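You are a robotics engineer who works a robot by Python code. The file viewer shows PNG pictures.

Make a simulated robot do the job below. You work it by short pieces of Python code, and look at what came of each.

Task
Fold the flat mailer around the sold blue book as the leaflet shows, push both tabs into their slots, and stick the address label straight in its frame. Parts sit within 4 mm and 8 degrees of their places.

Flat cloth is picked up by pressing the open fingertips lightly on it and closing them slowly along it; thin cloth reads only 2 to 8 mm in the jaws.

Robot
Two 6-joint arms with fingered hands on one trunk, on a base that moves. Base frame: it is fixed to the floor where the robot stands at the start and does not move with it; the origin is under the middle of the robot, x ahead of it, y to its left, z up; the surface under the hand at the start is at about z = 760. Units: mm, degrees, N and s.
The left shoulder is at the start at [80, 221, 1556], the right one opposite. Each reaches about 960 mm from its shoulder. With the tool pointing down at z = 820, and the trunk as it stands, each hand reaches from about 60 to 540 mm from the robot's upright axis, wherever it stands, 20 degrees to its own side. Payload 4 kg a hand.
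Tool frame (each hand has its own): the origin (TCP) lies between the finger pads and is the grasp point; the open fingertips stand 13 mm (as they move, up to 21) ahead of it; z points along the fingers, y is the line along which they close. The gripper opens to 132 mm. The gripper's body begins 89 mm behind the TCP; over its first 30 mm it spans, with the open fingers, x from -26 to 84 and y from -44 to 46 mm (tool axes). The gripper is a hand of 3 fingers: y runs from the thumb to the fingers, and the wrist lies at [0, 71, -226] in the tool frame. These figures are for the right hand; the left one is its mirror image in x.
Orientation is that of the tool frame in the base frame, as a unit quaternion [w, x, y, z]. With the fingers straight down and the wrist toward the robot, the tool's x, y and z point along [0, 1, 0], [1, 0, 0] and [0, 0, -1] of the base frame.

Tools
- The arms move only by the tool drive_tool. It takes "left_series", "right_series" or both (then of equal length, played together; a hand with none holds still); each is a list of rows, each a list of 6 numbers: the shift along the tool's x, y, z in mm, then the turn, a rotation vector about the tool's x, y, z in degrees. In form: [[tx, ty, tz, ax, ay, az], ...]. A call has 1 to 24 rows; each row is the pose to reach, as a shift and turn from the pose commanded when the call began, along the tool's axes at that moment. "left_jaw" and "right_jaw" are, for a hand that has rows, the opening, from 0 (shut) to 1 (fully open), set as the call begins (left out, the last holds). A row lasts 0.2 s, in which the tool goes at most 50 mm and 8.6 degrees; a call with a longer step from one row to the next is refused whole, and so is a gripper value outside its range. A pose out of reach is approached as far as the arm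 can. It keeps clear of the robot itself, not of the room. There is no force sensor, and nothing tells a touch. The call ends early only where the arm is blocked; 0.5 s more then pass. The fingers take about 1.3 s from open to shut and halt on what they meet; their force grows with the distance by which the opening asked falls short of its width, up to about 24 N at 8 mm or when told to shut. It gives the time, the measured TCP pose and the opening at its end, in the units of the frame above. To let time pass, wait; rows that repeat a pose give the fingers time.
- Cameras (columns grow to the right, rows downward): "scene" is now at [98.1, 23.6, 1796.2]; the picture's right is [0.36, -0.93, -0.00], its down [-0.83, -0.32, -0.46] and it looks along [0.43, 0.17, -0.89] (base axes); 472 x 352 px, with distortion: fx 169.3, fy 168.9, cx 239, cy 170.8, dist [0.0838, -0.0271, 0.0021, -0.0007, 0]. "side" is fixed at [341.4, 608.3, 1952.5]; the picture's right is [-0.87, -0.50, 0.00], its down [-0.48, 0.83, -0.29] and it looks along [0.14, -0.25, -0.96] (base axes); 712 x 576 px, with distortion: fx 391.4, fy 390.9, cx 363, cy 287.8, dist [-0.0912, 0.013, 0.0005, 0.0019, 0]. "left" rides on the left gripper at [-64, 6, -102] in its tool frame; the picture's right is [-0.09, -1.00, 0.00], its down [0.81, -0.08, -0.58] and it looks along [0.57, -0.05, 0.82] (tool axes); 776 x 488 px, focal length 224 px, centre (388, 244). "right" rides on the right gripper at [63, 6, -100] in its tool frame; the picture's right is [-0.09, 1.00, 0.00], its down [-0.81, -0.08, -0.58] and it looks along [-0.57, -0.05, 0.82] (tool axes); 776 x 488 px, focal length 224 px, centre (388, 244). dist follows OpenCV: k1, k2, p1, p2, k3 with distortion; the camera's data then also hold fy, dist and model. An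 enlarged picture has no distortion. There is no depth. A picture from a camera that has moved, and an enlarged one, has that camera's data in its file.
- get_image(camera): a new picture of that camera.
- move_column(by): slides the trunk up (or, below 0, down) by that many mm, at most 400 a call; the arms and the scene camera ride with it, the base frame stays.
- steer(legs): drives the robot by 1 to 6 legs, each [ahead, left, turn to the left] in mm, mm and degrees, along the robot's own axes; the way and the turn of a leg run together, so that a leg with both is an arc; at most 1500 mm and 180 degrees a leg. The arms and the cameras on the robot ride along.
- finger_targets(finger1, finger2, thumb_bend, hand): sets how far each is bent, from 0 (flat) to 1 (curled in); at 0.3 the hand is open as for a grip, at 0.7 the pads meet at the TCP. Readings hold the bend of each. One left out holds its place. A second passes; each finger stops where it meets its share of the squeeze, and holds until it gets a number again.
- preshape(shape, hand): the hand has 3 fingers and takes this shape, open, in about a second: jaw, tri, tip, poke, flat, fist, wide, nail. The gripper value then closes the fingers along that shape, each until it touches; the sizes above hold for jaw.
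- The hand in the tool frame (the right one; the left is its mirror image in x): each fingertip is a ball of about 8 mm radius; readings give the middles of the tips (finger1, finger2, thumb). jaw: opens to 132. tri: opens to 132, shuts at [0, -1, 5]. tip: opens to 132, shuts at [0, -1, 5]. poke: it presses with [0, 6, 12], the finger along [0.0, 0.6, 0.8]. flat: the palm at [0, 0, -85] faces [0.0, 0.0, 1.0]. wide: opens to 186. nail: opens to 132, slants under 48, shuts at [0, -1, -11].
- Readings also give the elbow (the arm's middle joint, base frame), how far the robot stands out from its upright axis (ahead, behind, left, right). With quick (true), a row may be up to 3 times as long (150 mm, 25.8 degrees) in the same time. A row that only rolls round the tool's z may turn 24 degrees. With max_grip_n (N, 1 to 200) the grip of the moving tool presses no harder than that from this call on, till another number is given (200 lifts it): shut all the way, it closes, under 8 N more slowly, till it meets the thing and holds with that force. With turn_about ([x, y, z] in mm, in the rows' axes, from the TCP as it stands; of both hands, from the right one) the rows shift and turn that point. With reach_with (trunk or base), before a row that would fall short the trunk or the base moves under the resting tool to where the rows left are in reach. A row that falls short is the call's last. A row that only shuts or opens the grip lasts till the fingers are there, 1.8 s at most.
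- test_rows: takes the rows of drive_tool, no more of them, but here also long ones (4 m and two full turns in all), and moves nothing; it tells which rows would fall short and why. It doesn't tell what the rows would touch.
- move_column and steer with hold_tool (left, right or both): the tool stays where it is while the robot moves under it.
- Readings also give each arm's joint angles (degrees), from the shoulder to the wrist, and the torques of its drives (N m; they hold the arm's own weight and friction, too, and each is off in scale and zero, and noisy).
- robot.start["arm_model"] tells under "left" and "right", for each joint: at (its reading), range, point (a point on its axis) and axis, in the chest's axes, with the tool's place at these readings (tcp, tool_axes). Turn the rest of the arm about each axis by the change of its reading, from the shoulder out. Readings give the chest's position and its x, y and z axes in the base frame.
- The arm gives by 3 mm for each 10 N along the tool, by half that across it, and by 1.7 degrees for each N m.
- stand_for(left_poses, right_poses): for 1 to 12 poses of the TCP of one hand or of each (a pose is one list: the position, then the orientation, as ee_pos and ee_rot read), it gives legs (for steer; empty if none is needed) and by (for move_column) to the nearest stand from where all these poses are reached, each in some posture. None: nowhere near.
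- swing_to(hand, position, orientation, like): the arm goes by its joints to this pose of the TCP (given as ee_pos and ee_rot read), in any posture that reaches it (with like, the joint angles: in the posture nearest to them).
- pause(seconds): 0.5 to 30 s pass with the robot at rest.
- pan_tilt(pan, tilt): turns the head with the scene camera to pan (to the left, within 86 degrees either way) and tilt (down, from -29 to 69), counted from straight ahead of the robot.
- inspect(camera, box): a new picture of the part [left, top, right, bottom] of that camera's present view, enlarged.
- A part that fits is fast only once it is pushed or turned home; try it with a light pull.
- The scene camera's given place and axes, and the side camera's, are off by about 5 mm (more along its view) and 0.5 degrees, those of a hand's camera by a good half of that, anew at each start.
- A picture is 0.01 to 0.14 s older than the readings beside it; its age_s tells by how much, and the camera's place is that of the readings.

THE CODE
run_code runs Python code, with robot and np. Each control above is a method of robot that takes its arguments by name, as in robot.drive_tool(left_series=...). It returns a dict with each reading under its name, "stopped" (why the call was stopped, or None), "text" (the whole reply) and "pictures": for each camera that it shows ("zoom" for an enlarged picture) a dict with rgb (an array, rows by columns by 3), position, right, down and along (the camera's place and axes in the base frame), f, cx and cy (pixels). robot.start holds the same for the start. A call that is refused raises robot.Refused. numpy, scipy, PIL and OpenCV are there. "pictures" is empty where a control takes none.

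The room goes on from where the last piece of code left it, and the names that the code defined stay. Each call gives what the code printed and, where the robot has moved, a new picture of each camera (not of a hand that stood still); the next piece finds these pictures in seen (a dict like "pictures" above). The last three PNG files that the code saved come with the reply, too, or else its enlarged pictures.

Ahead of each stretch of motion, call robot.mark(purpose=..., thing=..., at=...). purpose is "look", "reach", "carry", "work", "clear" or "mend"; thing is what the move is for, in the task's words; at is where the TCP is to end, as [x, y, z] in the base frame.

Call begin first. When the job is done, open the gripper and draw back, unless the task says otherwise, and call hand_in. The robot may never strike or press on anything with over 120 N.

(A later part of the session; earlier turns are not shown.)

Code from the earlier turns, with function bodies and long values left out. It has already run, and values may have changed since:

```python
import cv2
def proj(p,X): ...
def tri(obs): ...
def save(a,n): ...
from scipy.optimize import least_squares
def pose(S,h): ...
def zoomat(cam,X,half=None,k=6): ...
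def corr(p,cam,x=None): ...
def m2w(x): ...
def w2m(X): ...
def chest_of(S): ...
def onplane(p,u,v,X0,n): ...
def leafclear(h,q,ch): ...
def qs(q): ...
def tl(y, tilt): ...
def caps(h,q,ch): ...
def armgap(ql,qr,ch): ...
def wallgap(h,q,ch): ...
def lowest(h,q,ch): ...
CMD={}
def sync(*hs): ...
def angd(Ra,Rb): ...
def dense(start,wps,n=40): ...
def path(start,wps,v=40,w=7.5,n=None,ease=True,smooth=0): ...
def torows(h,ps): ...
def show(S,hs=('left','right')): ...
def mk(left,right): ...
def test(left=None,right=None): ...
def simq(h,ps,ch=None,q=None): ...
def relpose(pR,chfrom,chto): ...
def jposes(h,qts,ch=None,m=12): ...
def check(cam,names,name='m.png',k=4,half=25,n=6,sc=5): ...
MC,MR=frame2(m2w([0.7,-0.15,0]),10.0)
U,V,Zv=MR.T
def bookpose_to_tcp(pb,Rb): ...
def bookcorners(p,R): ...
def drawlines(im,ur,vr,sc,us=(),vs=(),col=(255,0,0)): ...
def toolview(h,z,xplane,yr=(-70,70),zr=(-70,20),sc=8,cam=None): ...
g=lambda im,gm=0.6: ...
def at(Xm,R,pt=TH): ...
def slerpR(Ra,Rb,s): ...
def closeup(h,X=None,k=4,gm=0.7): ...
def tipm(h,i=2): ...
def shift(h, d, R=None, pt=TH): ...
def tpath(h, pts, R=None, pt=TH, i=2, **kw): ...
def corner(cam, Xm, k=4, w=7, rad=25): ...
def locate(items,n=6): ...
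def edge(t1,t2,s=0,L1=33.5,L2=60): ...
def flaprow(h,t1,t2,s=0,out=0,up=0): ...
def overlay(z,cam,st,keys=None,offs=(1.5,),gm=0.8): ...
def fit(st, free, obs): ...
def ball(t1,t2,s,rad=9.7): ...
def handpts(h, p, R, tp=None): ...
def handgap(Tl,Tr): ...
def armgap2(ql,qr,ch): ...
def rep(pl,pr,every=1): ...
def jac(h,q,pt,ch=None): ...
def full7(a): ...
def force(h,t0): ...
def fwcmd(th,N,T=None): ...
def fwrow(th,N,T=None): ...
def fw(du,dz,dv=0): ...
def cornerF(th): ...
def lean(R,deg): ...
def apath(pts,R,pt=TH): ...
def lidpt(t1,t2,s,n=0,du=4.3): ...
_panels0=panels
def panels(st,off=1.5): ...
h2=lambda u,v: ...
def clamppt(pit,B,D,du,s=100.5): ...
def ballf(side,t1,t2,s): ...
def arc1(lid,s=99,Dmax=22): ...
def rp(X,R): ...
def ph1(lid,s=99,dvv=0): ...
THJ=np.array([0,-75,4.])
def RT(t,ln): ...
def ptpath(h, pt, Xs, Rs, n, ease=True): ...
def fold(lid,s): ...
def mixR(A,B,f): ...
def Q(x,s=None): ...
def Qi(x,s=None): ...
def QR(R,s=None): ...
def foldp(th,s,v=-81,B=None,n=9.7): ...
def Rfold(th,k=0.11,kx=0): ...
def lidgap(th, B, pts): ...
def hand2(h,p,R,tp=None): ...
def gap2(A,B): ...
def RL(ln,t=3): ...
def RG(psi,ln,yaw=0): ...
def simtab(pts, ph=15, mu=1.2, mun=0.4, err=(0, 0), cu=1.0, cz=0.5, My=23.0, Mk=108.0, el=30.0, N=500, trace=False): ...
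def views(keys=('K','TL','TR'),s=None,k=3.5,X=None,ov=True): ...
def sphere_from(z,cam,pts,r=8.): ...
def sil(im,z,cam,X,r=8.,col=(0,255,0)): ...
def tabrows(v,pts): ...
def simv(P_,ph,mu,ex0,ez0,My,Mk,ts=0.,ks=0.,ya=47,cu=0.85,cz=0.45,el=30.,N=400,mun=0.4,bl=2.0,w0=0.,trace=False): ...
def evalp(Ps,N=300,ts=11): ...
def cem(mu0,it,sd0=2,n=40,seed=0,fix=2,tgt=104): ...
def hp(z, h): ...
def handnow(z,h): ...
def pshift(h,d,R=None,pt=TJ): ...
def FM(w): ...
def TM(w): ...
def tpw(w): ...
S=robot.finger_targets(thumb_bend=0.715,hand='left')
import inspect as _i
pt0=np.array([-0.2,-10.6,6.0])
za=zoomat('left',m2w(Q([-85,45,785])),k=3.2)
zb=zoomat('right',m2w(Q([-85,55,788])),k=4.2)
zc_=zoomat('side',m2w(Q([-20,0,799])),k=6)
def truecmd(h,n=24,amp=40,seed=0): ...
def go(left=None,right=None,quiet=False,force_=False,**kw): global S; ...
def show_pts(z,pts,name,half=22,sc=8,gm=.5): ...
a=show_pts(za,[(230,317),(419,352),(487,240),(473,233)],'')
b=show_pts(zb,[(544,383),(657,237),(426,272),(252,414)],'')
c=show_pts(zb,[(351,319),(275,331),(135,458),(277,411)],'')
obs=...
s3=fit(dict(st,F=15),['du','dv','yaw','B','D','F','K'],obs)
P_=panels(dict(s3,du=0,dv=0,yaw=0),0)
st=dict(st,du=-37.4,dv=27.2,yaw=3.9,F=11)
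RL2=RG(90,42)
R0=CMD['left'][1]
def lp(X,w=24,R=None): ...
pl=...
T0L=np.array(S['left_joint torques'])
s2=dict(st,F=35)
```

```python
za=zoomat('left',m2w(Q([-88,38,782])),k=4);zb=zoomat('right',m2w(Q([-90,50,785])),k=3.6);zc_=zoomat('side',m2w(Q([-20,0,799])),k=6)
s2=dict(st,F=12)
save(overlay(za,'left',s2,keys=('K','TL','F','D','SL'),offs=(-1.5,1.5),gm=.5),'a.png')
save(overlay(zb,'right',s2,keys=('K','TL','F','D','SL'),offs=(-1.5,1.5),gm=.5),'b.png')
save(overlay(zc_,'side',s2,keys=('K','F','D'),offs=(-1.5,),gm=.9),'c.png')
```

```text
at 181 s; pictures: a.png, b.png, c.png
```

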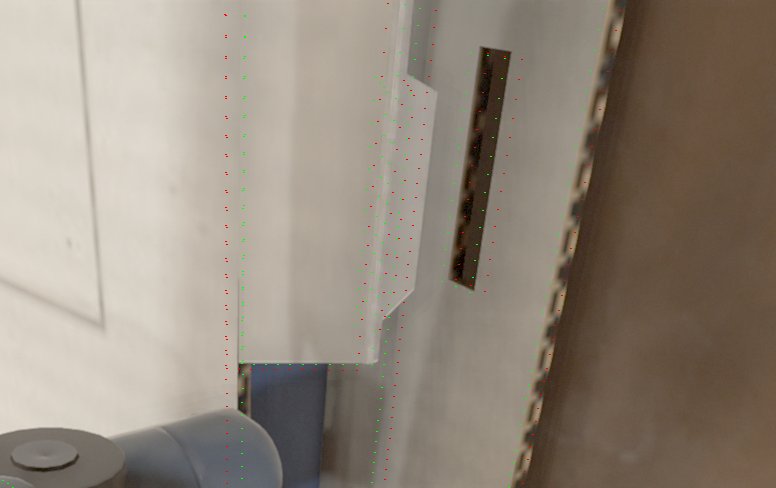

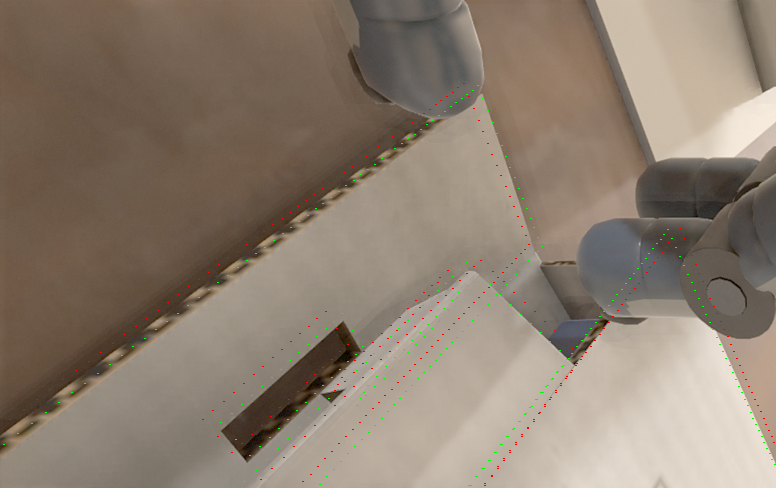

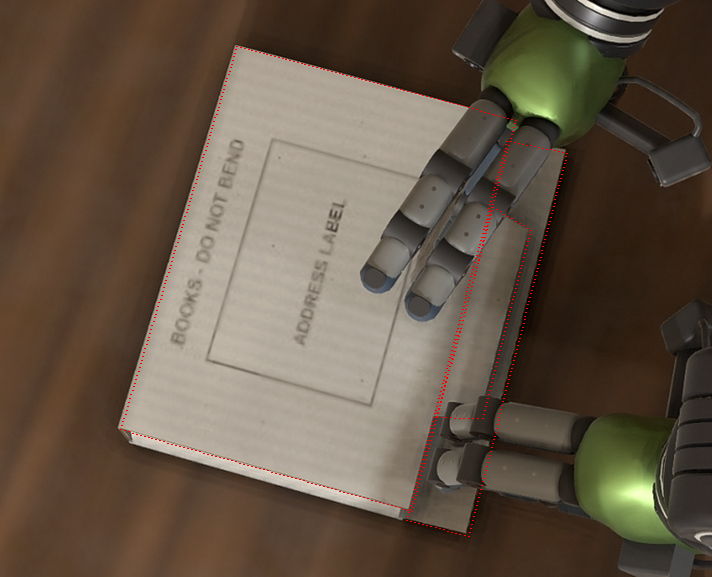

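```python
oL=[(za,'left','K',3,-1.5,238.5,362),(za,'left','TL',1,-1.5,437,93),(za,'left','TL',2,-1.5,414,290),(za,'left','SL',1,1.5,511,52),(za,'left','SL',2,1.5,475,292),(za,'left','SL',0,1.5,481,46),(za,'left','SL',3,1.5,450,280)]
oR=[(zb,'right','K',3,-1.5,573,365),(zb,'right','TL',1,-1.5,319,394),(zb,'right','TL',2,-1.5,405,312),(zb,'right','SL',2,1.5,343,321),(zb,'right','SL',1,1.5,220,430),(zb,'right','SL',0,1.5,248,462),(zb,'right','F',2,1.5,484,95)]
oS=[(zc_,'side','D',0,-1.5,236,44.5),(zc_,'side','D',3,-1.5,119,427),(zc_,'side','F',2,1.5,468,534),(zc_,'side','F',1,1.5,565,150)]
def fit2(st,free,obs,sig={'left':1.0,'right':1.5,'side':0.7},ws=1.0):
    cams=sorted({o[1] for o in obs});n=len(free)
    def f(x):
        s=dict(st);s.update(zip(free,x[:n]));r=[];off={c:x[n+3*i:n+3*i+3] for i,c in enumerate(cams)}
        for z,cam,k,i,of,u,v in obs:
            zc=corr(z,cam);X=m2w(panels(s,of)[k][i])+off[cam]
            r+=list((proj(zc,X)-[u+.5,v+.5])*((X-zc['position'])@zc['along'])/zc['f']/(0.25 if cam!='side' else .5))
        return np.r_[r,np.concatenate([off[c]/sig[c] for c in cams]),1e-2*(x[:n]-np.array([st[k] for k in free]))]
    s=least_squares(f,np.r_[[st[k] for k in free],np.zeros(3*len(cams))].astype(float))
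    C=np.linalg.inv(s.jac.T@s.jac);o=dict(st);o.update(zip(free,s.x[:n]))
    print({k:(round(float(o[k]),1),round(float(np.sqrt(C[i,i])),1)) for i,k in enumerate(free)},'cam offs',{c:np.round(s.x[n+3*i:n+3*i+3]@MR,1).tolist() for i,c in enumerate(cams)})
    print('res/sig',np.round(s.fun[:2*len(obs)],1))
    P_=panels(dict(o,du=0,dv=0,yaw=0),0);print({k:np.round(P_[k][[0,1]][:,[0,2]],1).tolist() for k in ('K','TL','F')})
    return o
s3=fit2(dict(st,F=12),['du','dv','yaw','B','D','F','K','TL'],oL+oR+oS)
```

```text
{'du': (-38.2, 0.6), 'dv': (26.5, 0.6), 'yaw': (3.8, 0.1), 'B': (83.5, 0.4), 'D': (96.9, 0.4), 'F': (16.2, 0.8), 'K': (4.4, 1.2), 'TL': (108.9, 1.3)} cam offs {'left': [-1.2, -0.3, -0.5], 'right': [1.2, -0.2, -1.3], 'side': [0.3, 0.2, -0.1]}
res/sig [-0.   0.9  0.3 -0.9  0.2 -0.2  0.5  0.5  0.1 -0.5 -0.4  0.9 -0.9 -0.7 -0.2  0.7 -0.1  0.5  0.4 -0.5 -0.5 -0.1  0.9  0.1 -0.3  0.1 -0.2 -0.8  0.3  0.2  0.
  0.8 -1.5 -0.4  1.5 -0.7]
{'K': [[-72.8, 797.3], [-94.7, 795.4]], 'TL': [[-94.7, 795.4], [-91.1, 787.2]], 'F': [[-72.3, 761.5], [-103.8, 770.7]]}
at 181 s; pictures: none, as the robot has not moved
```

```python
st=dict(s3,TR=s3['TL']);RL2=RG(90,42)
pl=[lp(x,48) for x in ([-121,73,776],[-117,73,770.5],[-111,73,770],[-105,73,770.5],[-101,73,773],[-99,73,776.5],[-96.5,73,780],[-94,73,783])]
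robot.mark(purpose='mend',thing='front wall of the mailer',at=list(map(float,pl[-1][0])))
go(left=pl,left_jaw=48/186)
print([Qi(tipm('left',i)) for i in range(3)],Qi(tipm('right')),S['left_bend'],np.array(S['left_joint torques'])-T0L)
s2=dict(st,F=48)
zz=views(keys=('K','TL','TR','F','D','SL','SR'),s=s2,k=3,X=m2w(Q([-90,45,785])))
```

```text
left m [-118.4   95.1  806.9] err [-3.5  0.5 -1.5] ang 1.0 w 47.2 q [7, -45, 121, 0, -74, -4] tips [[-11.1, 31.9, 5.3], [11.9, 31.7, 5.3], [-0.6, -33.5, 4.9]]
t 183.4 stopped None chest [161.2, 146.4, 1431.5] base [163.7, 149.7, 9.8]
[array([-48.3,  62.1, 824. ]), array([-48.1,  85.1, 824. ]), array([-97.4,  73.6, 781. ])] [-52.5   5.1 810.2] [0.56, 0.56, 0.56] [-0.   5.   0.7  3.4  0.1  1.9 -0. ]
at 183 s; pictures: scene, left, side, a.png
```

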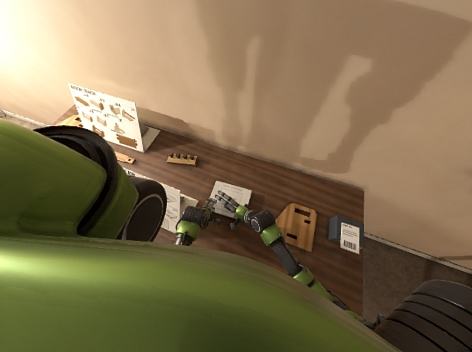

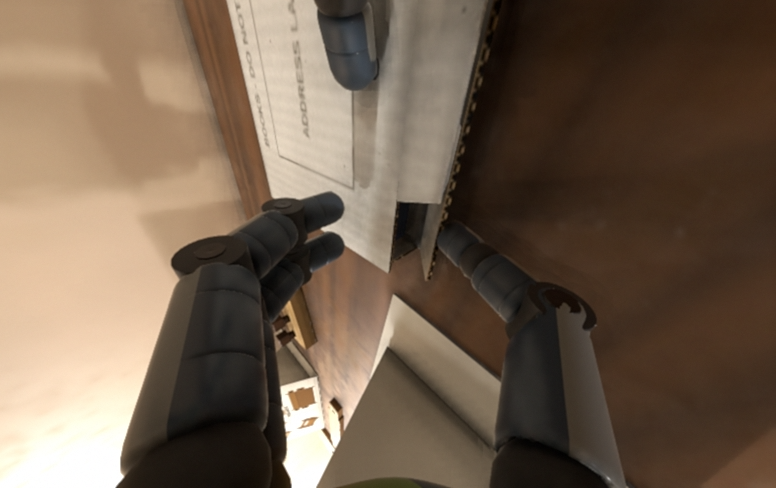

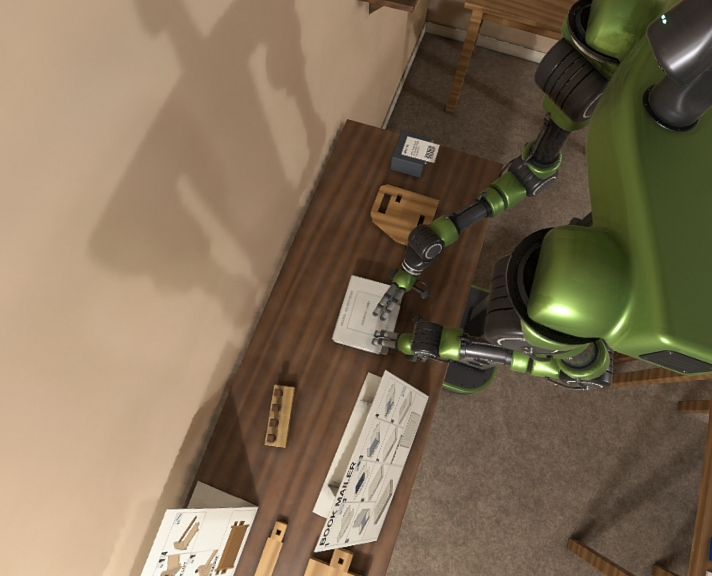

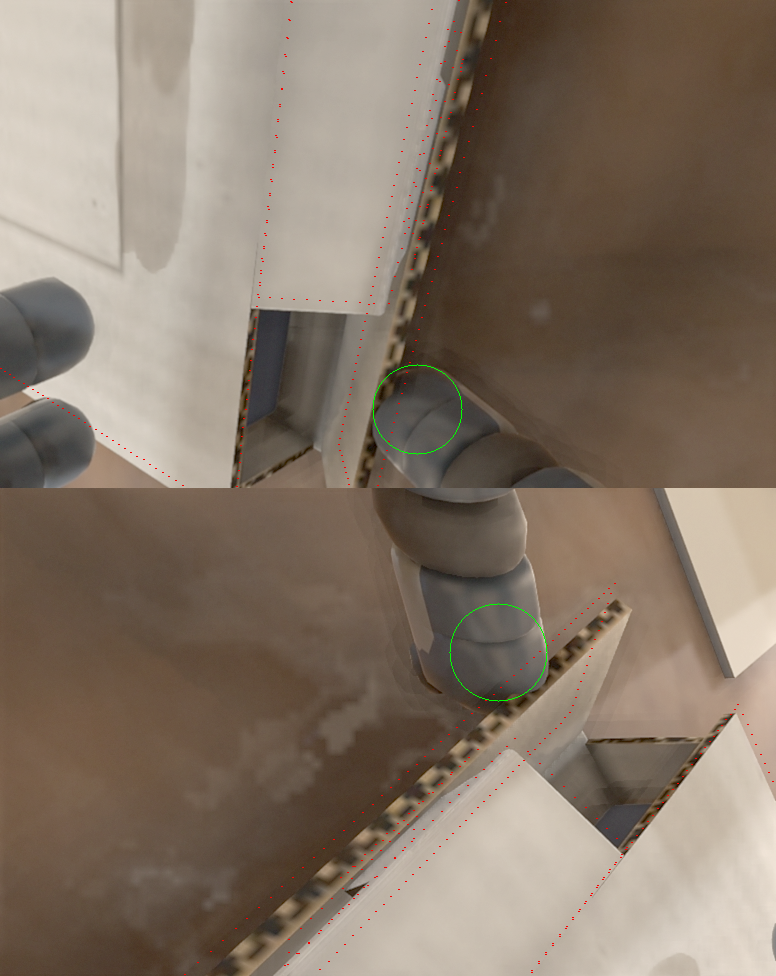

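```python
pl=[lp(x,48) for x in ([-91,73,783],[-87,73,783],[-82.5,73,782.5],[-78,73,782],[-74,73,781.5])]
robot.mark(purpose='work',thing='front wall of the mailer',at=list(map(float,pl[-1][0])))
go(left=pl)
print([Qi(tipm('left',i)) for i in range(3)],Qi(tipm('right')),S['left_bend'],np.array(S['left_joint torques'])-T0L)
s2=dict(st,F=90)
za=zoomat('left',m2w(Q([-80,42,785])),k=3);zb=zoomat('right',m2w(Q([-82,58,788])),k=4);zc_=zoomat('side',m2w(Q([-20,0,799])),k=6)
save(overlay(za,'left',s2,keys=('K','TL','F','D','SL'),offs=(-1.5,),gm=.5),'a.png')
save(overlay(zb,'right',s2,keys=('K','TL','F','D','SL'),offs=(-1.5,),gm=.5),'b.png')
save(overlay(zc_,'side',s2,keys=('K','F','D'),offs=(-1.5,),gm=.9),'c.png')
```

```text
left m [-102.5   95.3  805.2] err [-7.6 -0.7 -1.7] ang 1.3 w 50.0 q [7, -43, 120, 0, -77, -3] tips [[-11.1, 31.9, 5.3], [11.9, 31.7, 5.3], [0.7, -35.7, 4.2]]
t 185.1 stopped None chest [161.6, 146.6, 1431.5] base [163.7, 149.7, 9.8]
[array([-32.2,  61.3, 822. ]), array([-32.2,  84.3, 822.1]), array([-83.9,  74. , 778.6])] [-47.2   5.1 808.3] [0.56, 0.56, 0.54] [-0.7 10.8  0.3  6.2  0.4  3.5 -0.1]
at 185 s; pictures: scene, right, left, side, a.png, b.png, c.png
```

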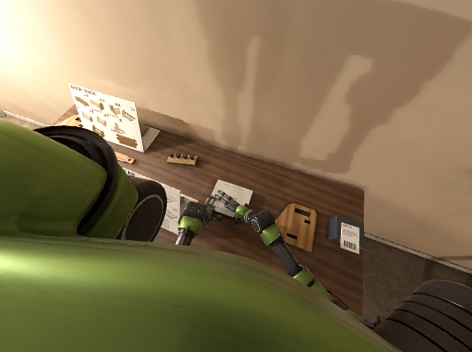

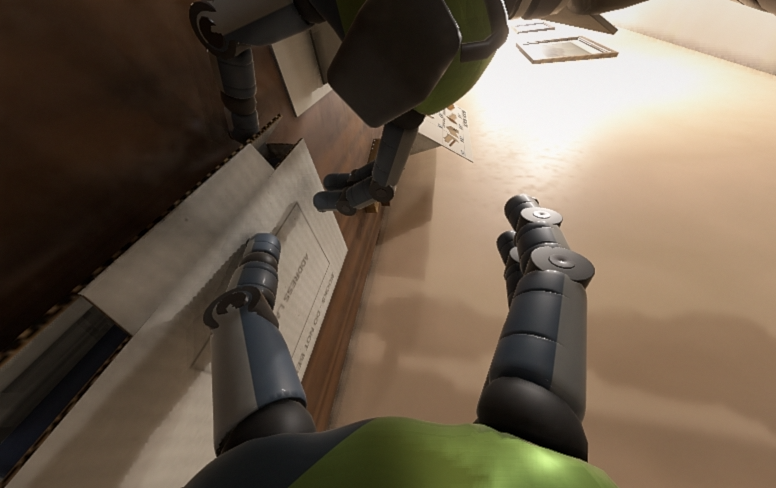

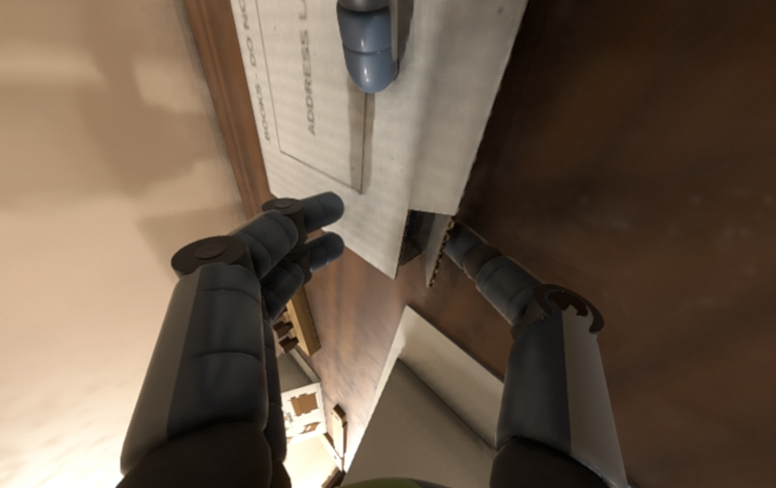

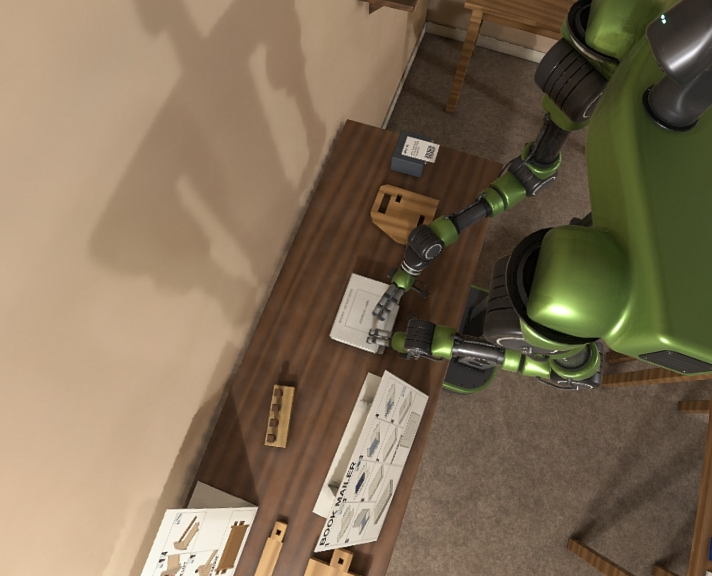

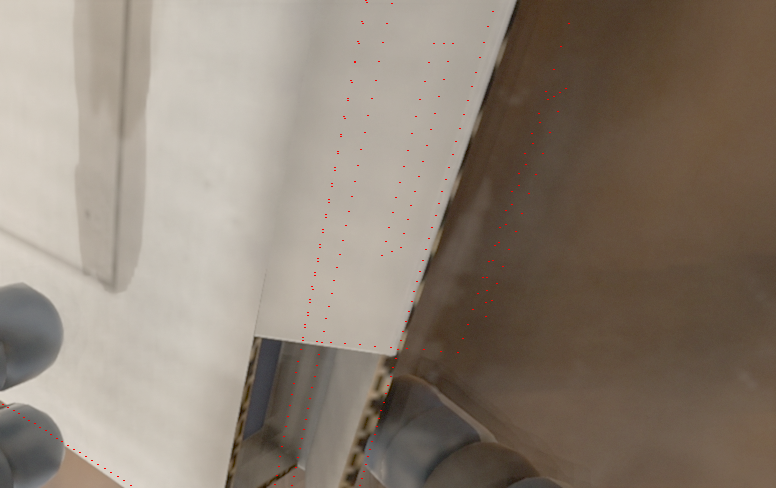

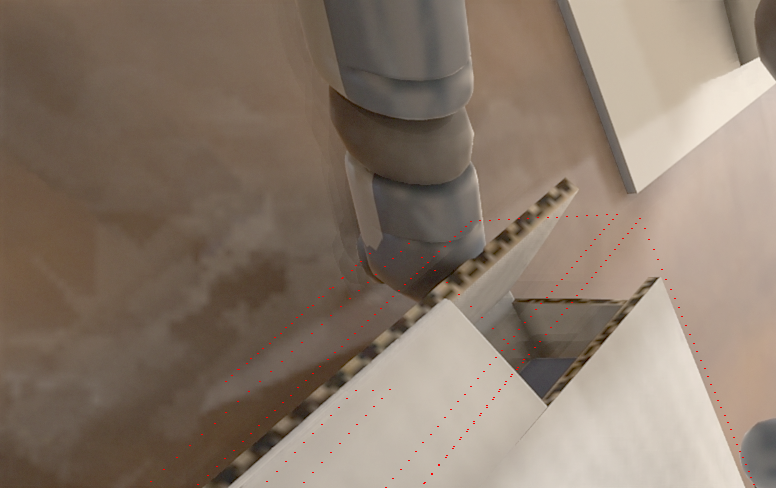

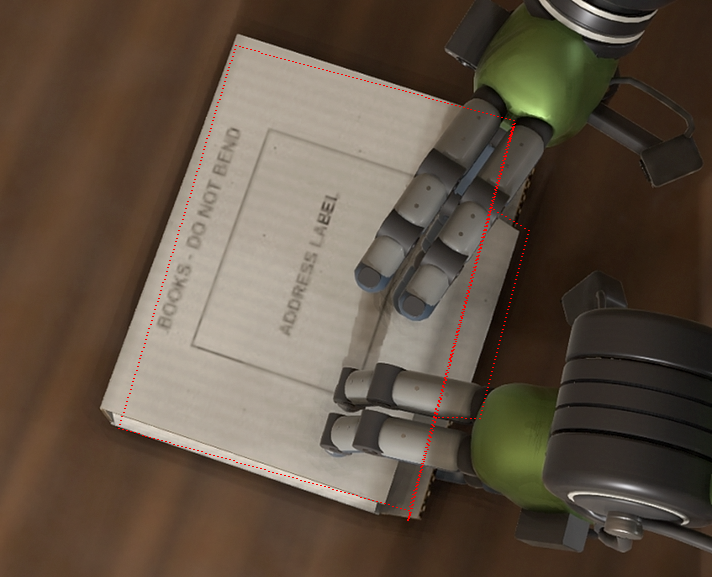

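```python
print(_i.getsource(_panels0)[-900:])
oL=[(za,'left','K',3,-1.5,255,337)]
oR=[(zb,'right','K',3,-1.5,547,407),(zb,'right','D',2,-1.5,659,277),(zb,'right','F',2,1.5,579,190),(zb,'right','F',2,-1.5,567,177)]
oS=[(zc_,'side','D',0,-1.5,237,34),(zc_,'side','D',3,-1.5,100,409)]
s4=fit2(dict(st,F=58),['du','dv','yaw','F','D'],oL+oR+oS)
X=tri([(corr(za,'left'),396,355),(corr(zb,'right'),447,297)]);print('tuck corner',X)
try: print(Qi(w2m(X[0] if isinstance(X,tuple) else X),s4))
except Exception as e: print(e)
X=tri([(corr(za,'left'),255,337),(corr(zb,'right'),547,407)]);print(Qi(w2m(X[0] if isinstance(X,tuple) else X),s4))
zd=zoomat('right',m2w(Q([-90,-50,790],s4)),k=4)
ze=zoomat('right',m2w(Q([-90,30,790],s4)),k=4)
save(np.vstack([overlay(zd,'right',s4,keys=('K','TR','F'),offs=(-1.5,),gm=.45),overlay(ze,'right',s4,keys=('K','TL','F'),offs=(-1.5,),gm=.45)]),'a.png')
zf=zoomat('left',m2w(Q([-88,50,790],s4)),k=6)
save(g(zf['rgb'],.5),'b.png')
```

```text
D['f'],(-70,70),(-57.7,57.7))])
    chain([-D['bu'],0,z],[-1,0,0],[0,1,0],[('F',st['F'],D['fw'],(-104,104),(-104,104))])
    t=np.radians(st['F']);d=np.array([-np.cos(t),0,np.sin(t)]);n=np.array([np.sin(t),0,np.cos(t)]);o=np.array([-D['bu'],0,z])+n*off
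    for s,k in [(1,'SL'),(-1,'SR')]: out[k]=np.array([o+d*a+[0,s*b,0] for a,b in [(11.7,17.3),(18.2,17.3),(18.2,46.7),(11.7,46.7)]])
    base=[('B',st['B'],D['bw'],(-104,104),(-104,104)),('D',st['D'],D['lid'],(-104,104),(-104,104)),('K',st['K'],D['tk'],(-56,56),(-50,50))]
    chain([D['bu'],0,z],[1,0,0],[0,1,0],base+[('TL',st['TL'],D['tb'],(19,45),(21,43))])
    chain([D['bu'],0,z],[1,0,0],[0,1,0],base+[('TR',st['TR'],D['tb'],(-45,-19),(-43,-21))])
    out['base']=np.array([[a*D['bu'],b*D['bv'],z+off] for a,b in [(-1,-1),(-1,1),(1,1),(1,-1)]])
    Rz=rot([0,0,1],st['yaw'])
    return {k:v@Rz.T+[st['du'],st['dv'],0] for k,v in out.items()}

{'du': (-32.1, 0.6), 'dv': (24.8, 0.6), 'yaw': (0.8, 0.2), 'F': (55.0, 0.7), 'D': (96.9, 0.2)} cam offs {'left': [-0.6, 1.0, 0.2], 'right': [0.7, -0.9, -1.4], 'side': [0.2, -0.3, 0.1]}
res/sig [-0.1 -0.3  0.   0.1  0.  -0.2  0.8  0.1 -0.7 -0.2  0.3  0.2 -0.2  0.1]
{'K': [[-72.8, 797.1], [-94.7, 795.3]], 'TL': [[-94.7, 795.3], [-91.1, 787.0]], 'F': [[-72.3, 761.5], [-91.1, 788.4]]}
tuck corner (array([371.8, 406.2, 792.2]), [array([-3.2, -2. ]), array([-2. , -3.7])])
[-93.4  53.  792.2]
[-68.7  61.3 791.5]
at 185 s; pictures: a.png, b.png
```

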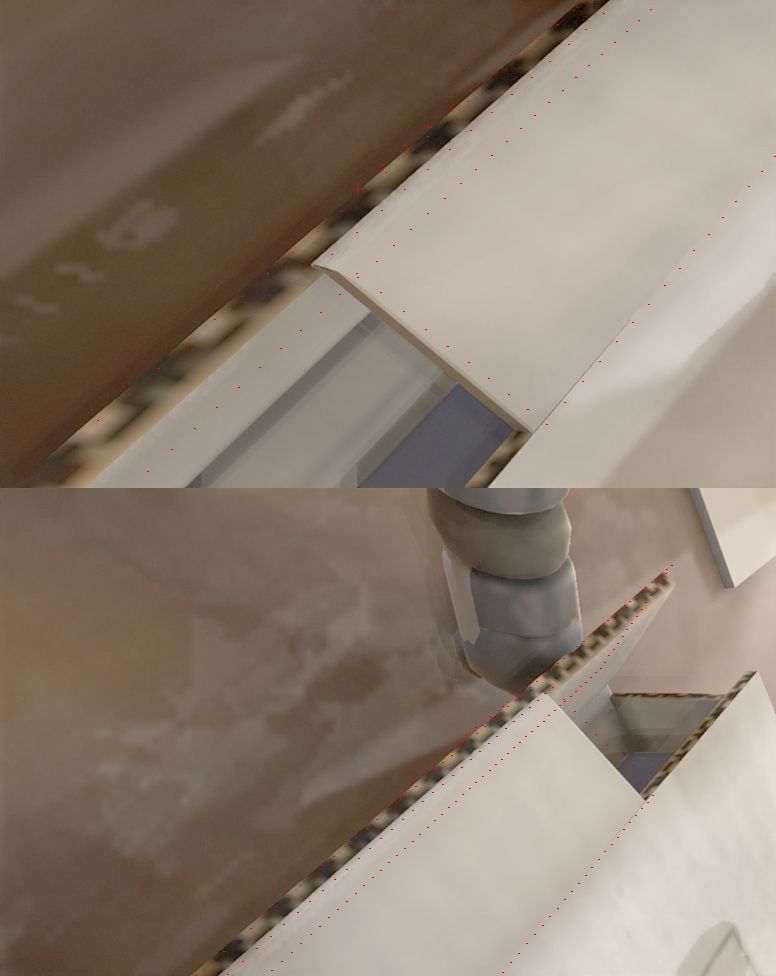

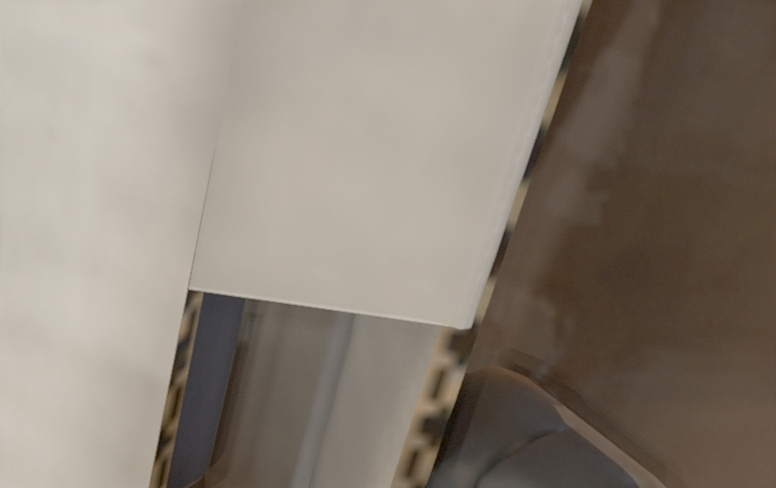

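```python
st=dict(s4);RL2=RG(90,42)
print([Qi(tipm('left',i)) for i in range(3)],Qi(tipm('right')),Qi(w2m(CMD['left'][0]+CMD['left'][1]@TM(48))),Qi(w2m(CMD['right'][0]+CMD['right'][1]@THJ)))
Rn=hand2('right',*pose(S,'right'))
for v in (73,55,48,42,36):
  for yw in (0,8,-8):
    print(v,yw,[round(gap2(hand2('left',*lp([u,v,z],48,RG(90,42,yw)),tpw(48)),Rn)) for u,z in [(-110,785),(-102,790),(-101,803),(-108,803)]],end=' | ')
  print()
test(left=[lp(x,48) for x in ([-100,72,781],[-111,68,783],[-110,54,789],[-104,45,790.5],[-99,45,792],[-98.5,45,804],[-112,60,800],[-114,73,778])])
```

```text
[array([-41.4,  61.3, 822. ]), array([-42.6,  84.3, 822.1]), array([-93.7,  71.3, 778.6])] [-53.4   4.4 808.3] [-83.7  70.8 781.5] [-58.2   0.3 796.5]
73 0 [38, 37, 36, 37] | 73 8 [32, 32, 31, 31] | 73 -8 [39, 40, 44, 45] | 
55 0 [21, 19, 18, 19] | 55 8 [15, 14, 14, 13] | 55 -8 [23, 25, 26, 28] | 
48 0 [15, 12, 11, 12] | 48 8 [8, 8, 7, 6] | 48 -8 [17, 19, 19, 21] | 
42 0 [9, 7, 5, 6] | 42 8 [3, 2, 1, 0] | 42 -8 [13, 14, 13, 15] | 
36 0 [4, 1, -1, 0] | 36 8 [-3, -4, -5, -6] | 36 -8 [8, 9, 7, 10] | 
left hand would fall short: row 8 (row 8: the arm would meet the robot's body; short by 8.0 mm and 0.0 degrees; the last pose is in reach with the trunk moved by 100.0 mm; with reach_with the robot looks for a place from which the rows are in reach)
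left fingertips at the last pose, as now bent (base frame): [[398.0, 419.0, 821.0], [394.0, 443.0, 821.0], [346.0, 422.0, 777.0]]
at 185 s; pictures: scene, side
```

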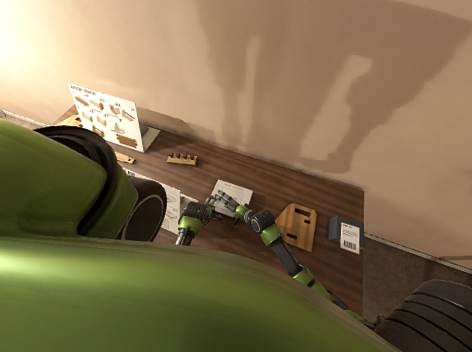

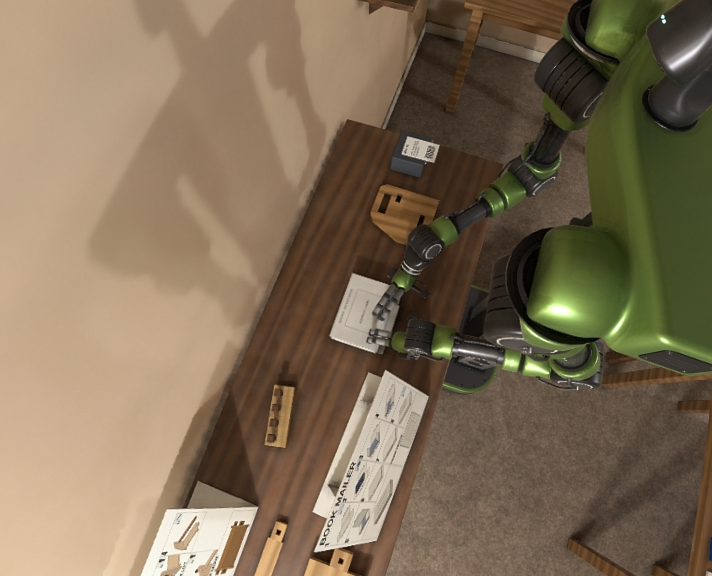

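```python
def ok(left=None,right=None):
    t=robot.test_rows(**mk(left,right))['text'];return 'OK' if 'every row is in reach' in t else t[t.find('row'):][:90]
W_=([-100,72,781],[-111,68,783],[-110,54,789],[-104,45,790.5],[-99,45,792],[-98.5,45,804],[-112,60,800],[-114,73,778],[-125,73,770])
for ln in (42,38,34):
  for yw in (3,0,-5,-10):
    R_=RG(90,ln,yw);pl=[lp(x,48,R_) for x in W_]
    print(ln,yw,ok(pl),qs(simq('left',pl)[-2][0]),round(min(gap2(hand2('left',*p_,tpw(48)),Rn) for p_ in pl)),round(min(leafclear('left',q,chest_of(S)) for q,e in simq('left',pl))))
```

```text
42 3 row 9 (row 9: the arm would meet the robot's body; short by 13.0 mm and 0.0 degrees; the l [10, -46, 121, 0, -73, -6] 7 55
42 0 row 8, 9 (row 8: the arm would meet the robot's body; short by 8.0 mm and 0.0 degrees; the [13, -46, 121, 0, -73, -12] 9 52
42 -5 row 1, 2, 8, 9 (row 1: the arm would meet the robot's body; short by 9.0 mm and 4.0 degree [18, -45, 121, 1, -74, -22] 13 47
42 -10 row 1, 2, 7, 8, 9 (row 1: the arm would meet the robot's body; short by 12.0 mm and 9.0 de [22, -45, 120, 1, -74, -31] 17 41
38 3 OK [9, -43, 121, 0, -80, -5] 8 54
38 0 row 8, 9 (row 8: the arm would meet the robot's body; short by 3.0 mm and 0.0 degrees; the [11, -43, 121, 0, -80, -10] 9 52
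38 -5 row 1, 2, 8, 9 (row 1: the arm would meet the robot's body; short by 5.0 mm and 3.0 degree [14, -43, 121, -1, -80, -18] 12 47
38 -10 row 1, 2, 8, 9 (row 1: the arm would meet the robot's body; short by 9.0 mm and 8.0 degree [17, -43, 121, -1, -80, -25] 14 42
34 3 OK [8, -41, 121, 0, -86, -4] 10 53
34 0 row 9 (row 9: the arm would meet the robot's body; short by 3.0 mm and 0.0 degrees; the la [9, -41, 121, -1, -86, -8] 10 51
34 -5 row 8, 9 (row 8: the arm would meet the robot's body; short by 4.0 mm and 0.0 degrees; the [11, -41, 121, -2, -86, -15] 12 47
34 -10 row 1, 2, 8, 9 (row 1: the arm would meet the robot's body; short by 5.0 mm and 6.0 degree [13, -41, 121, -2, -86, -22] 11 44
at 185 s; pictures: scene, side
```

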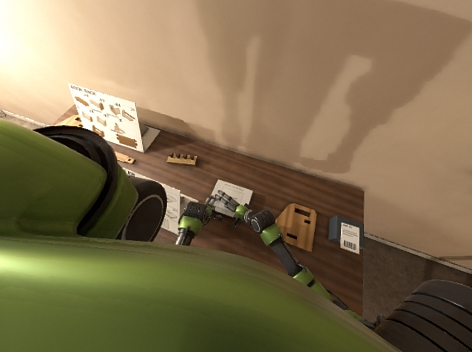

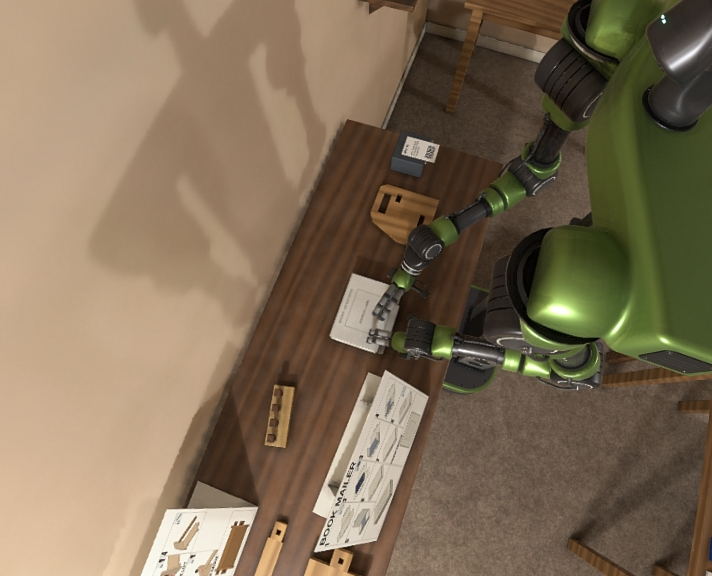

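```python
def pair(A,B):
    D_=np.linalg.norm(A[0][:,None]-B[0][None],axis=2)-A[1][:,None]-B[1][None];i,j=np.unravel_index(D_.argmin(),D_.shape)
    return round(D_.min()),i,np.round(Qi(w2m(A[0][i]))),A[1][i],j,np.round(Qi(w2m(B[0][j]))),B[1][j]
RL3=RG(90,38,3)
for x in ([-104,45,790.5],[-98.5,45,804],[-102,45,802]):
    print(pair(hand2('left',*lp(x,48,RL3),tpw(48)),Rn))
```

```text
(8, np.int64(47), array([-137.,  -25.,  902.]), np.float64(18.0), np.int64(47), array([-145.,  -67.,  908.]), np.float64(18.0))
(9, np.int64(47), array([-132.,  -25.,  915.]), np.float64(18.0), np.int64(47), array([-145.,  -67.,  908.]), np.float64(18.0))
(8, np.int64(47), array([-135.,  -25.,  913.]), np.float64(18.0), np.int64(47), array([-145.,  -67.,  908.]), np.float64(18.0))
at 185 s; pictures: none, as the robot has not moved
```

```python
R0=CMD['left'][1]
pl=[lp([-95,71,781],48,mixR(R0,RL3,.3)),lp([-108,68,783],48,mixR(R0,RL3,.7))]+[lp(x,48,RL3) for x in ([-111,56,788],[-107,46,790.5],[-101,45,790.5],[-98,45,792],[-98,45,796],[-98,45,800],[-98.5,45,803.5],[-104,46,804],[-111,50,802])]
robot.mark(purpose='mend',thing='tuck flap of the mailer',at=list(map(float,pl[-1][0])))
go(left=pl)
print([Qi(tipm('left',i)) for i in range(3)],Qi(tipm('right')),S['left_bend'],np.array(S['left_joint torques'])-T0L)
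s2=dict(st,F=35,K=-8)
za=zoomat('left',m2w(Q([-88,32,785])),k=3.5);zb=zoomat('right',m2w(Q([-90,40,788])),k=3.5);zc_=zoomat('side',m2w(Q([-20,0,799])),k=6)
save(overlay(za,'left',s2,keys=('K','TL','F','D','SL'),offs=(-1.5,),gm=.5),'a.png')
save(overlay(zb,'right',s2,keys=('K','TL','F','D','SL'),offs=(-1.5,),gm=.5),'b.png')
save(overlay(zc_,'side',s2,keys=('K','F','D'),offs=(-1.5,),gm=.9),'c.png')
```

```text
left m [-119.7   74.7  825.5] err [ 0.6 -0.1 -0.3] ang 0.8 w 47.1 q [-5, -45, 126, 0, -83, 8] tips [[-11.1, 31.9, 5.3], [11.9, 31.7, 5.3], [-0.6, -33.1, 3.9]]
t 188.8 stopped None chest [163.8, 146.3, 1431.8] base [163.7, 149.7, 9.8]
[array([-58. ,  41.1, 840.9]), array([-59.1,  64. , 841. ]), array([-110.5,   49.7,  802. ])] [-51.9   4.3 809. ] [0.56, 0.56, 0.56] [-0.9  1.1  0.3  1.2  0.  -0.1  0. ]
at 189 s; pictures: scene, left, side, a.png, b.png, c.png
```

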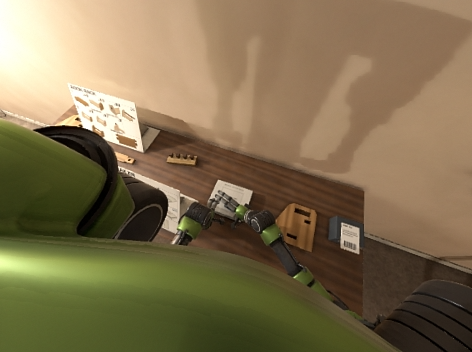

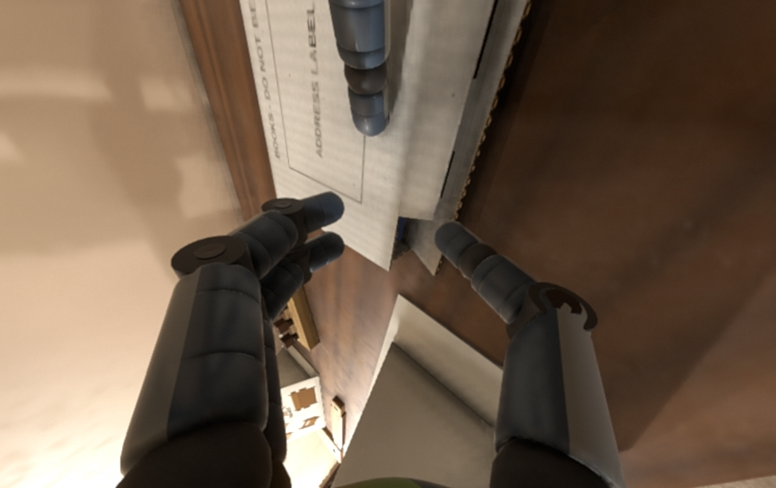

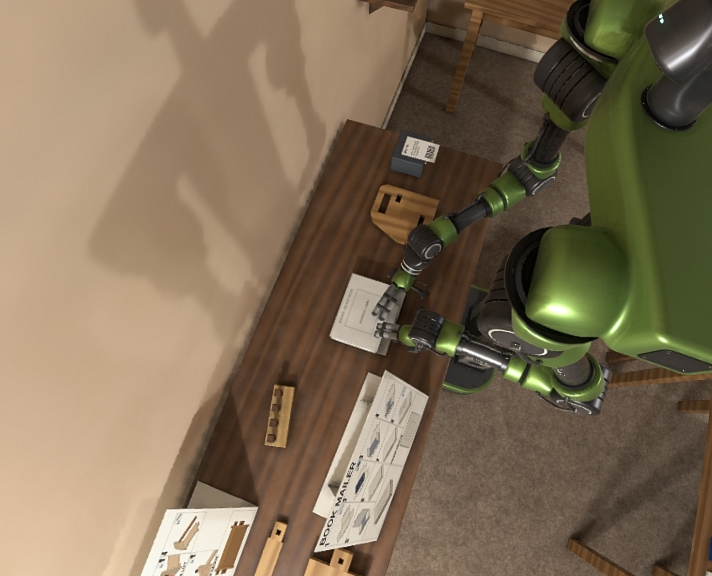

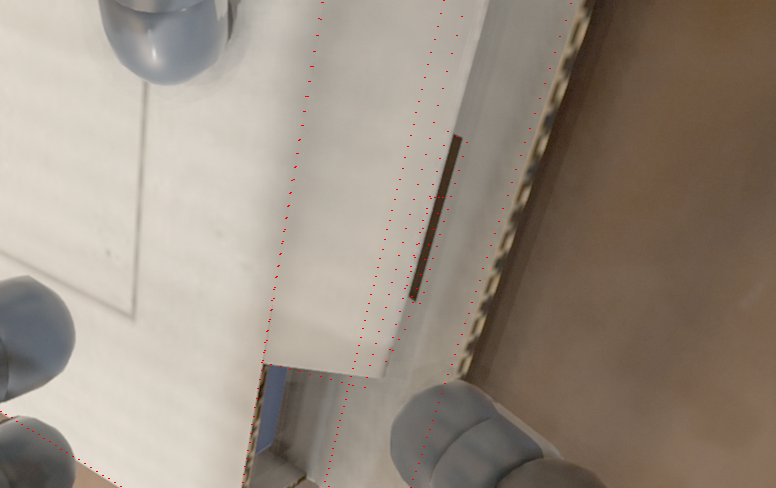

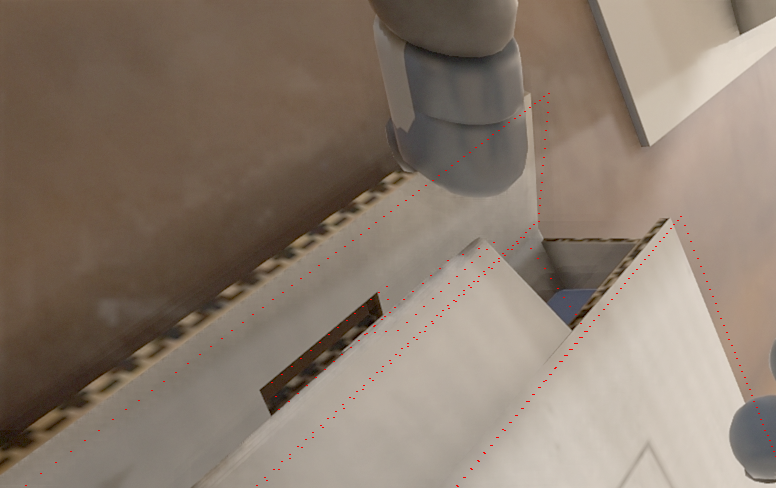

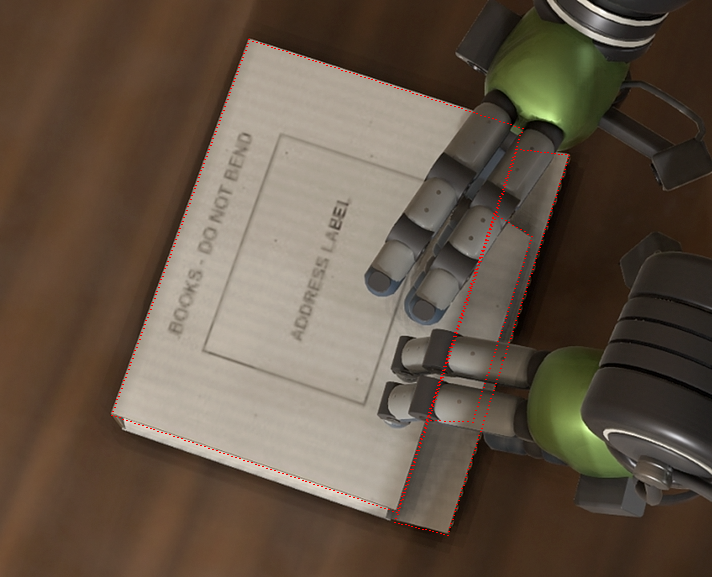

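```python
a=show_pts(zz[0],[(383,314),(252,309)],'');b=show_pts(zz[1],[(513,260),(623,366)],'')
c=show_pts(za,[(386,377),(264,364)],'',gm=.9);d=show_pts(zb,[(481,237),(573,329)],'')
save(np.vstack([np.hstack([a,b]),np.hstack([c,d])]),'a.png')
zd=zoomat('right',m2w(Q([-90,-45,790])),k=4)
ze=zoomat('left',m2w(Q([-90,-35,790])),k=4)
save(np.vstack([overlay(zd,'right',s2,keys=('K','TR'),offs=(-1.5,),gm=.5),overlay(ze,'left',s2,keys=('K','TR'),offs=(-1.5,),gm=.6)]),'b.png')
print(Qi(w2m(zb['position'])),Qi(w2m(za['position'])))
```

```text
[-138.   -63.9  905.5] [-142.9  -15.9  909.3]
at 189 s; pictures: a.png, b.png
```

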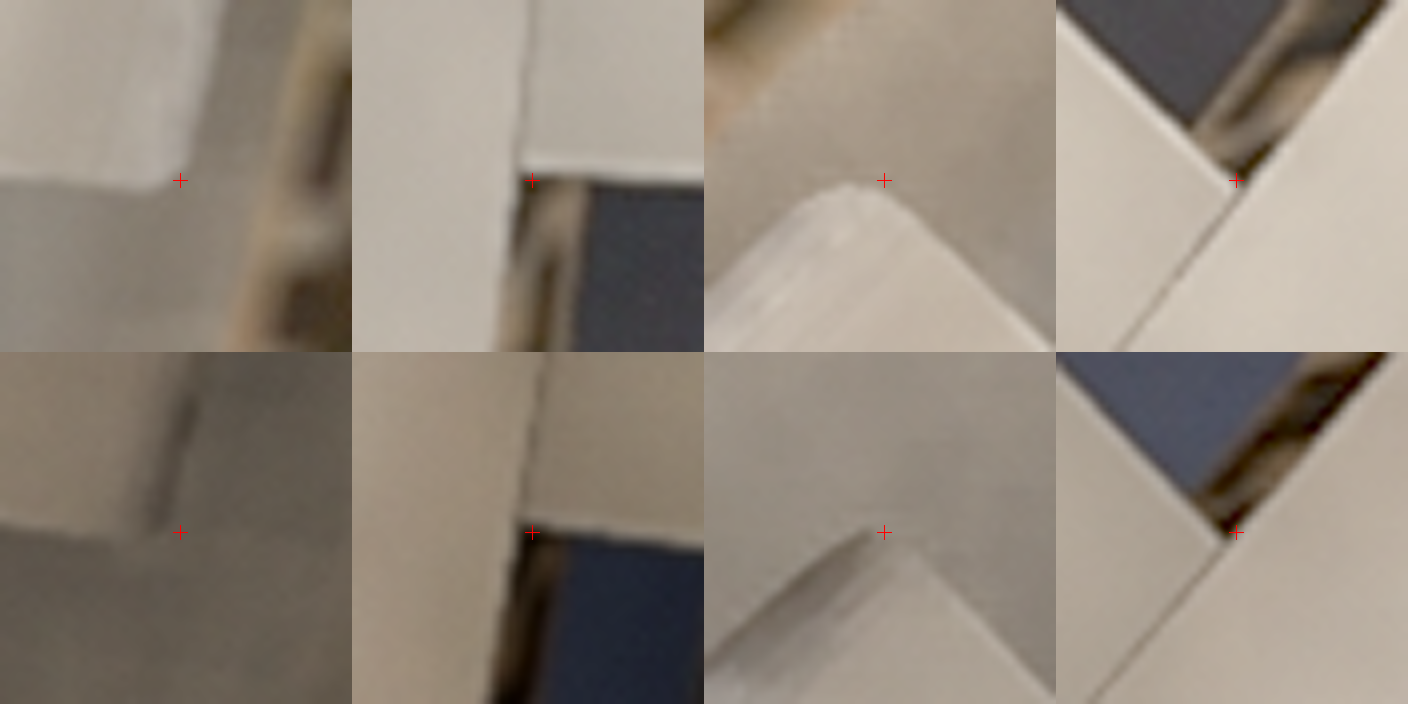

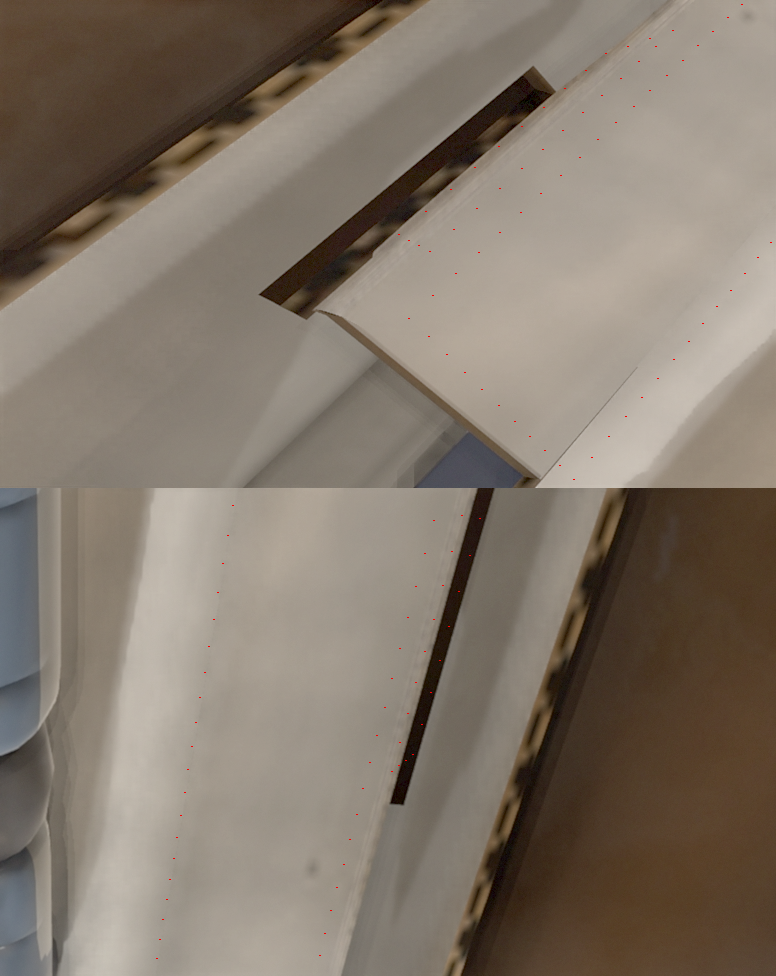

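```python
def relcorner(z,cam,hp_,cp_,s,kap=None,sv=None):
    zc=corr(z,cam);H=onplane(zc,hp_[0]+.5,hp_[1]+.5,np.array([0,0,798.8]),Zv);Hp=Qi(w2m(H),s)
    if sv is None:
        zt=798.8-22.5*np.sin(np.radians(kap));C=Qi(w2m(onplane(zc,cp_[0]+.5,cp_[1]+.5,np.array([0,0,zt]),Zv)),s);return Hp,C-Hp
    def f(x):
        X=m2w(Q(Hp+[-sv[0]*np.cos(np.radians(x[0])),sv[1],-sv[0]*np.sin(np.radians(x[0]))],s));return proj(zc,X)-np.array(cp_)-.5
    r=least_squares(f,[0.]);return Hp,r.x,r.fun
for z,cam,hp_,cp_ in [(zz[0],'left',(250,314-5),(382,315)),(zz[1],'right',(623,367.5),(510,258))]:
    print(cam,relcorner(z,cam,hp_,cp_,s3,kap=4.4))
for z,cam,hp_,cp_ in [(za,'left',(262,362.5),(383,378)),(zb,'right',(572,330),(480,235.5))]:
    for kap in (-10,0,10): print(cam,kap,relcorner(z,cam,hp_,cp_,st,kap=kap))
```

```text
left (array([-71.7,  58.6, 798.8]), array([-22.8,  -6.6,  -1.7]))
right (array([-72.5,  54.3, 798.8]), array([-22.1,  -5.9,  -1.7]))
left -10 (array([-73. ,  55.9, 798.8]), array([-24.7,  -9.7,   3.9]))
left 0 (array([-73. ,  55.9, 798.8]), array([-23.2,  -7.4,   0. ]))
left 10 (array([-73. ,  55.9, 798.8]), array([-21.6,  -5.2,  -3.9]))
right -10 (array([-75.1,  52.5, 798.8]), array([-24.5, -12.4,   3.9]))
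right 0 (array([-75.1,  52.5, 798.8]), array([-22.6,  -8.3,   0. ]))
right 10 (array([-75.1,  52.5, 798.8]), array([-20.8,  -4.2,  -3.9]))
at 189 s; pictures: none, as the robot has not moved
```

```python
pl=[lp(x,48,RL3) for x in ([-116,52,792],[-116,53,780],[-112,53,776.5],[-106,53,777],[-103,53,781.5],[-100.5,53,786],[-98.5,53,789.5],[-96.5,53,792])]
robot.mark(purpose='mend',thing='front wall of the mailer',at=list(map(float,pl[-1][0])))
go(left=pl)
print([Qi(tipm('left',i)) for i in range(3)],Qi(tipm('right')),S['left_bend'],np.array(S['left_joint torques'])-T0L)
s2=dict(st,F=53,K=0,TL=122,TR=122)
za=zoomat('left',m2w(Q([-90,40,790])),k=4.5);zb=zoomat('right',m2w(Q([-92,45,790])),k=5);zc_=zoomat('side',m2w(Q([-20,0,799])),k=6)
save(overlay(za,'left',s2,keys=('K','TL','F','D'),offs=(-1.5,),gm=.5),'a.png')
save(overlay(zb,'right',s2,keys=('K','TL','F','D'),offs=(-1.5,),gm=.5),'b.png')
```

```text
left m [-108.3   77.9  815.4] err [-2.6 -0.1 -0.4] ang 0.8 w 49.0 q [-3, -42, 123, 0, -83, 6] tips [[-11.1, 31.9, 5.3], [11.9, 31.7, 5.3], [0.6, -33.9, 3.8]]
t 191.0 stopped None chest [163.9, 147.6, 1431.1] base [163.7, 149.7, 9.8]
[array([-46.5,  44.1, 830.6]), array([-47.7,  67.1, 830.7]), array([-100. ,   53.9,  791.7])] [-52.8   3.6 808.5] [0.56, 0.56, 0.55] [-0.2  4.7  0.6  2.7  0.1  1.3 -0.1]
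at 191 s; pictures: scene, left, side, a.png, b.png
```

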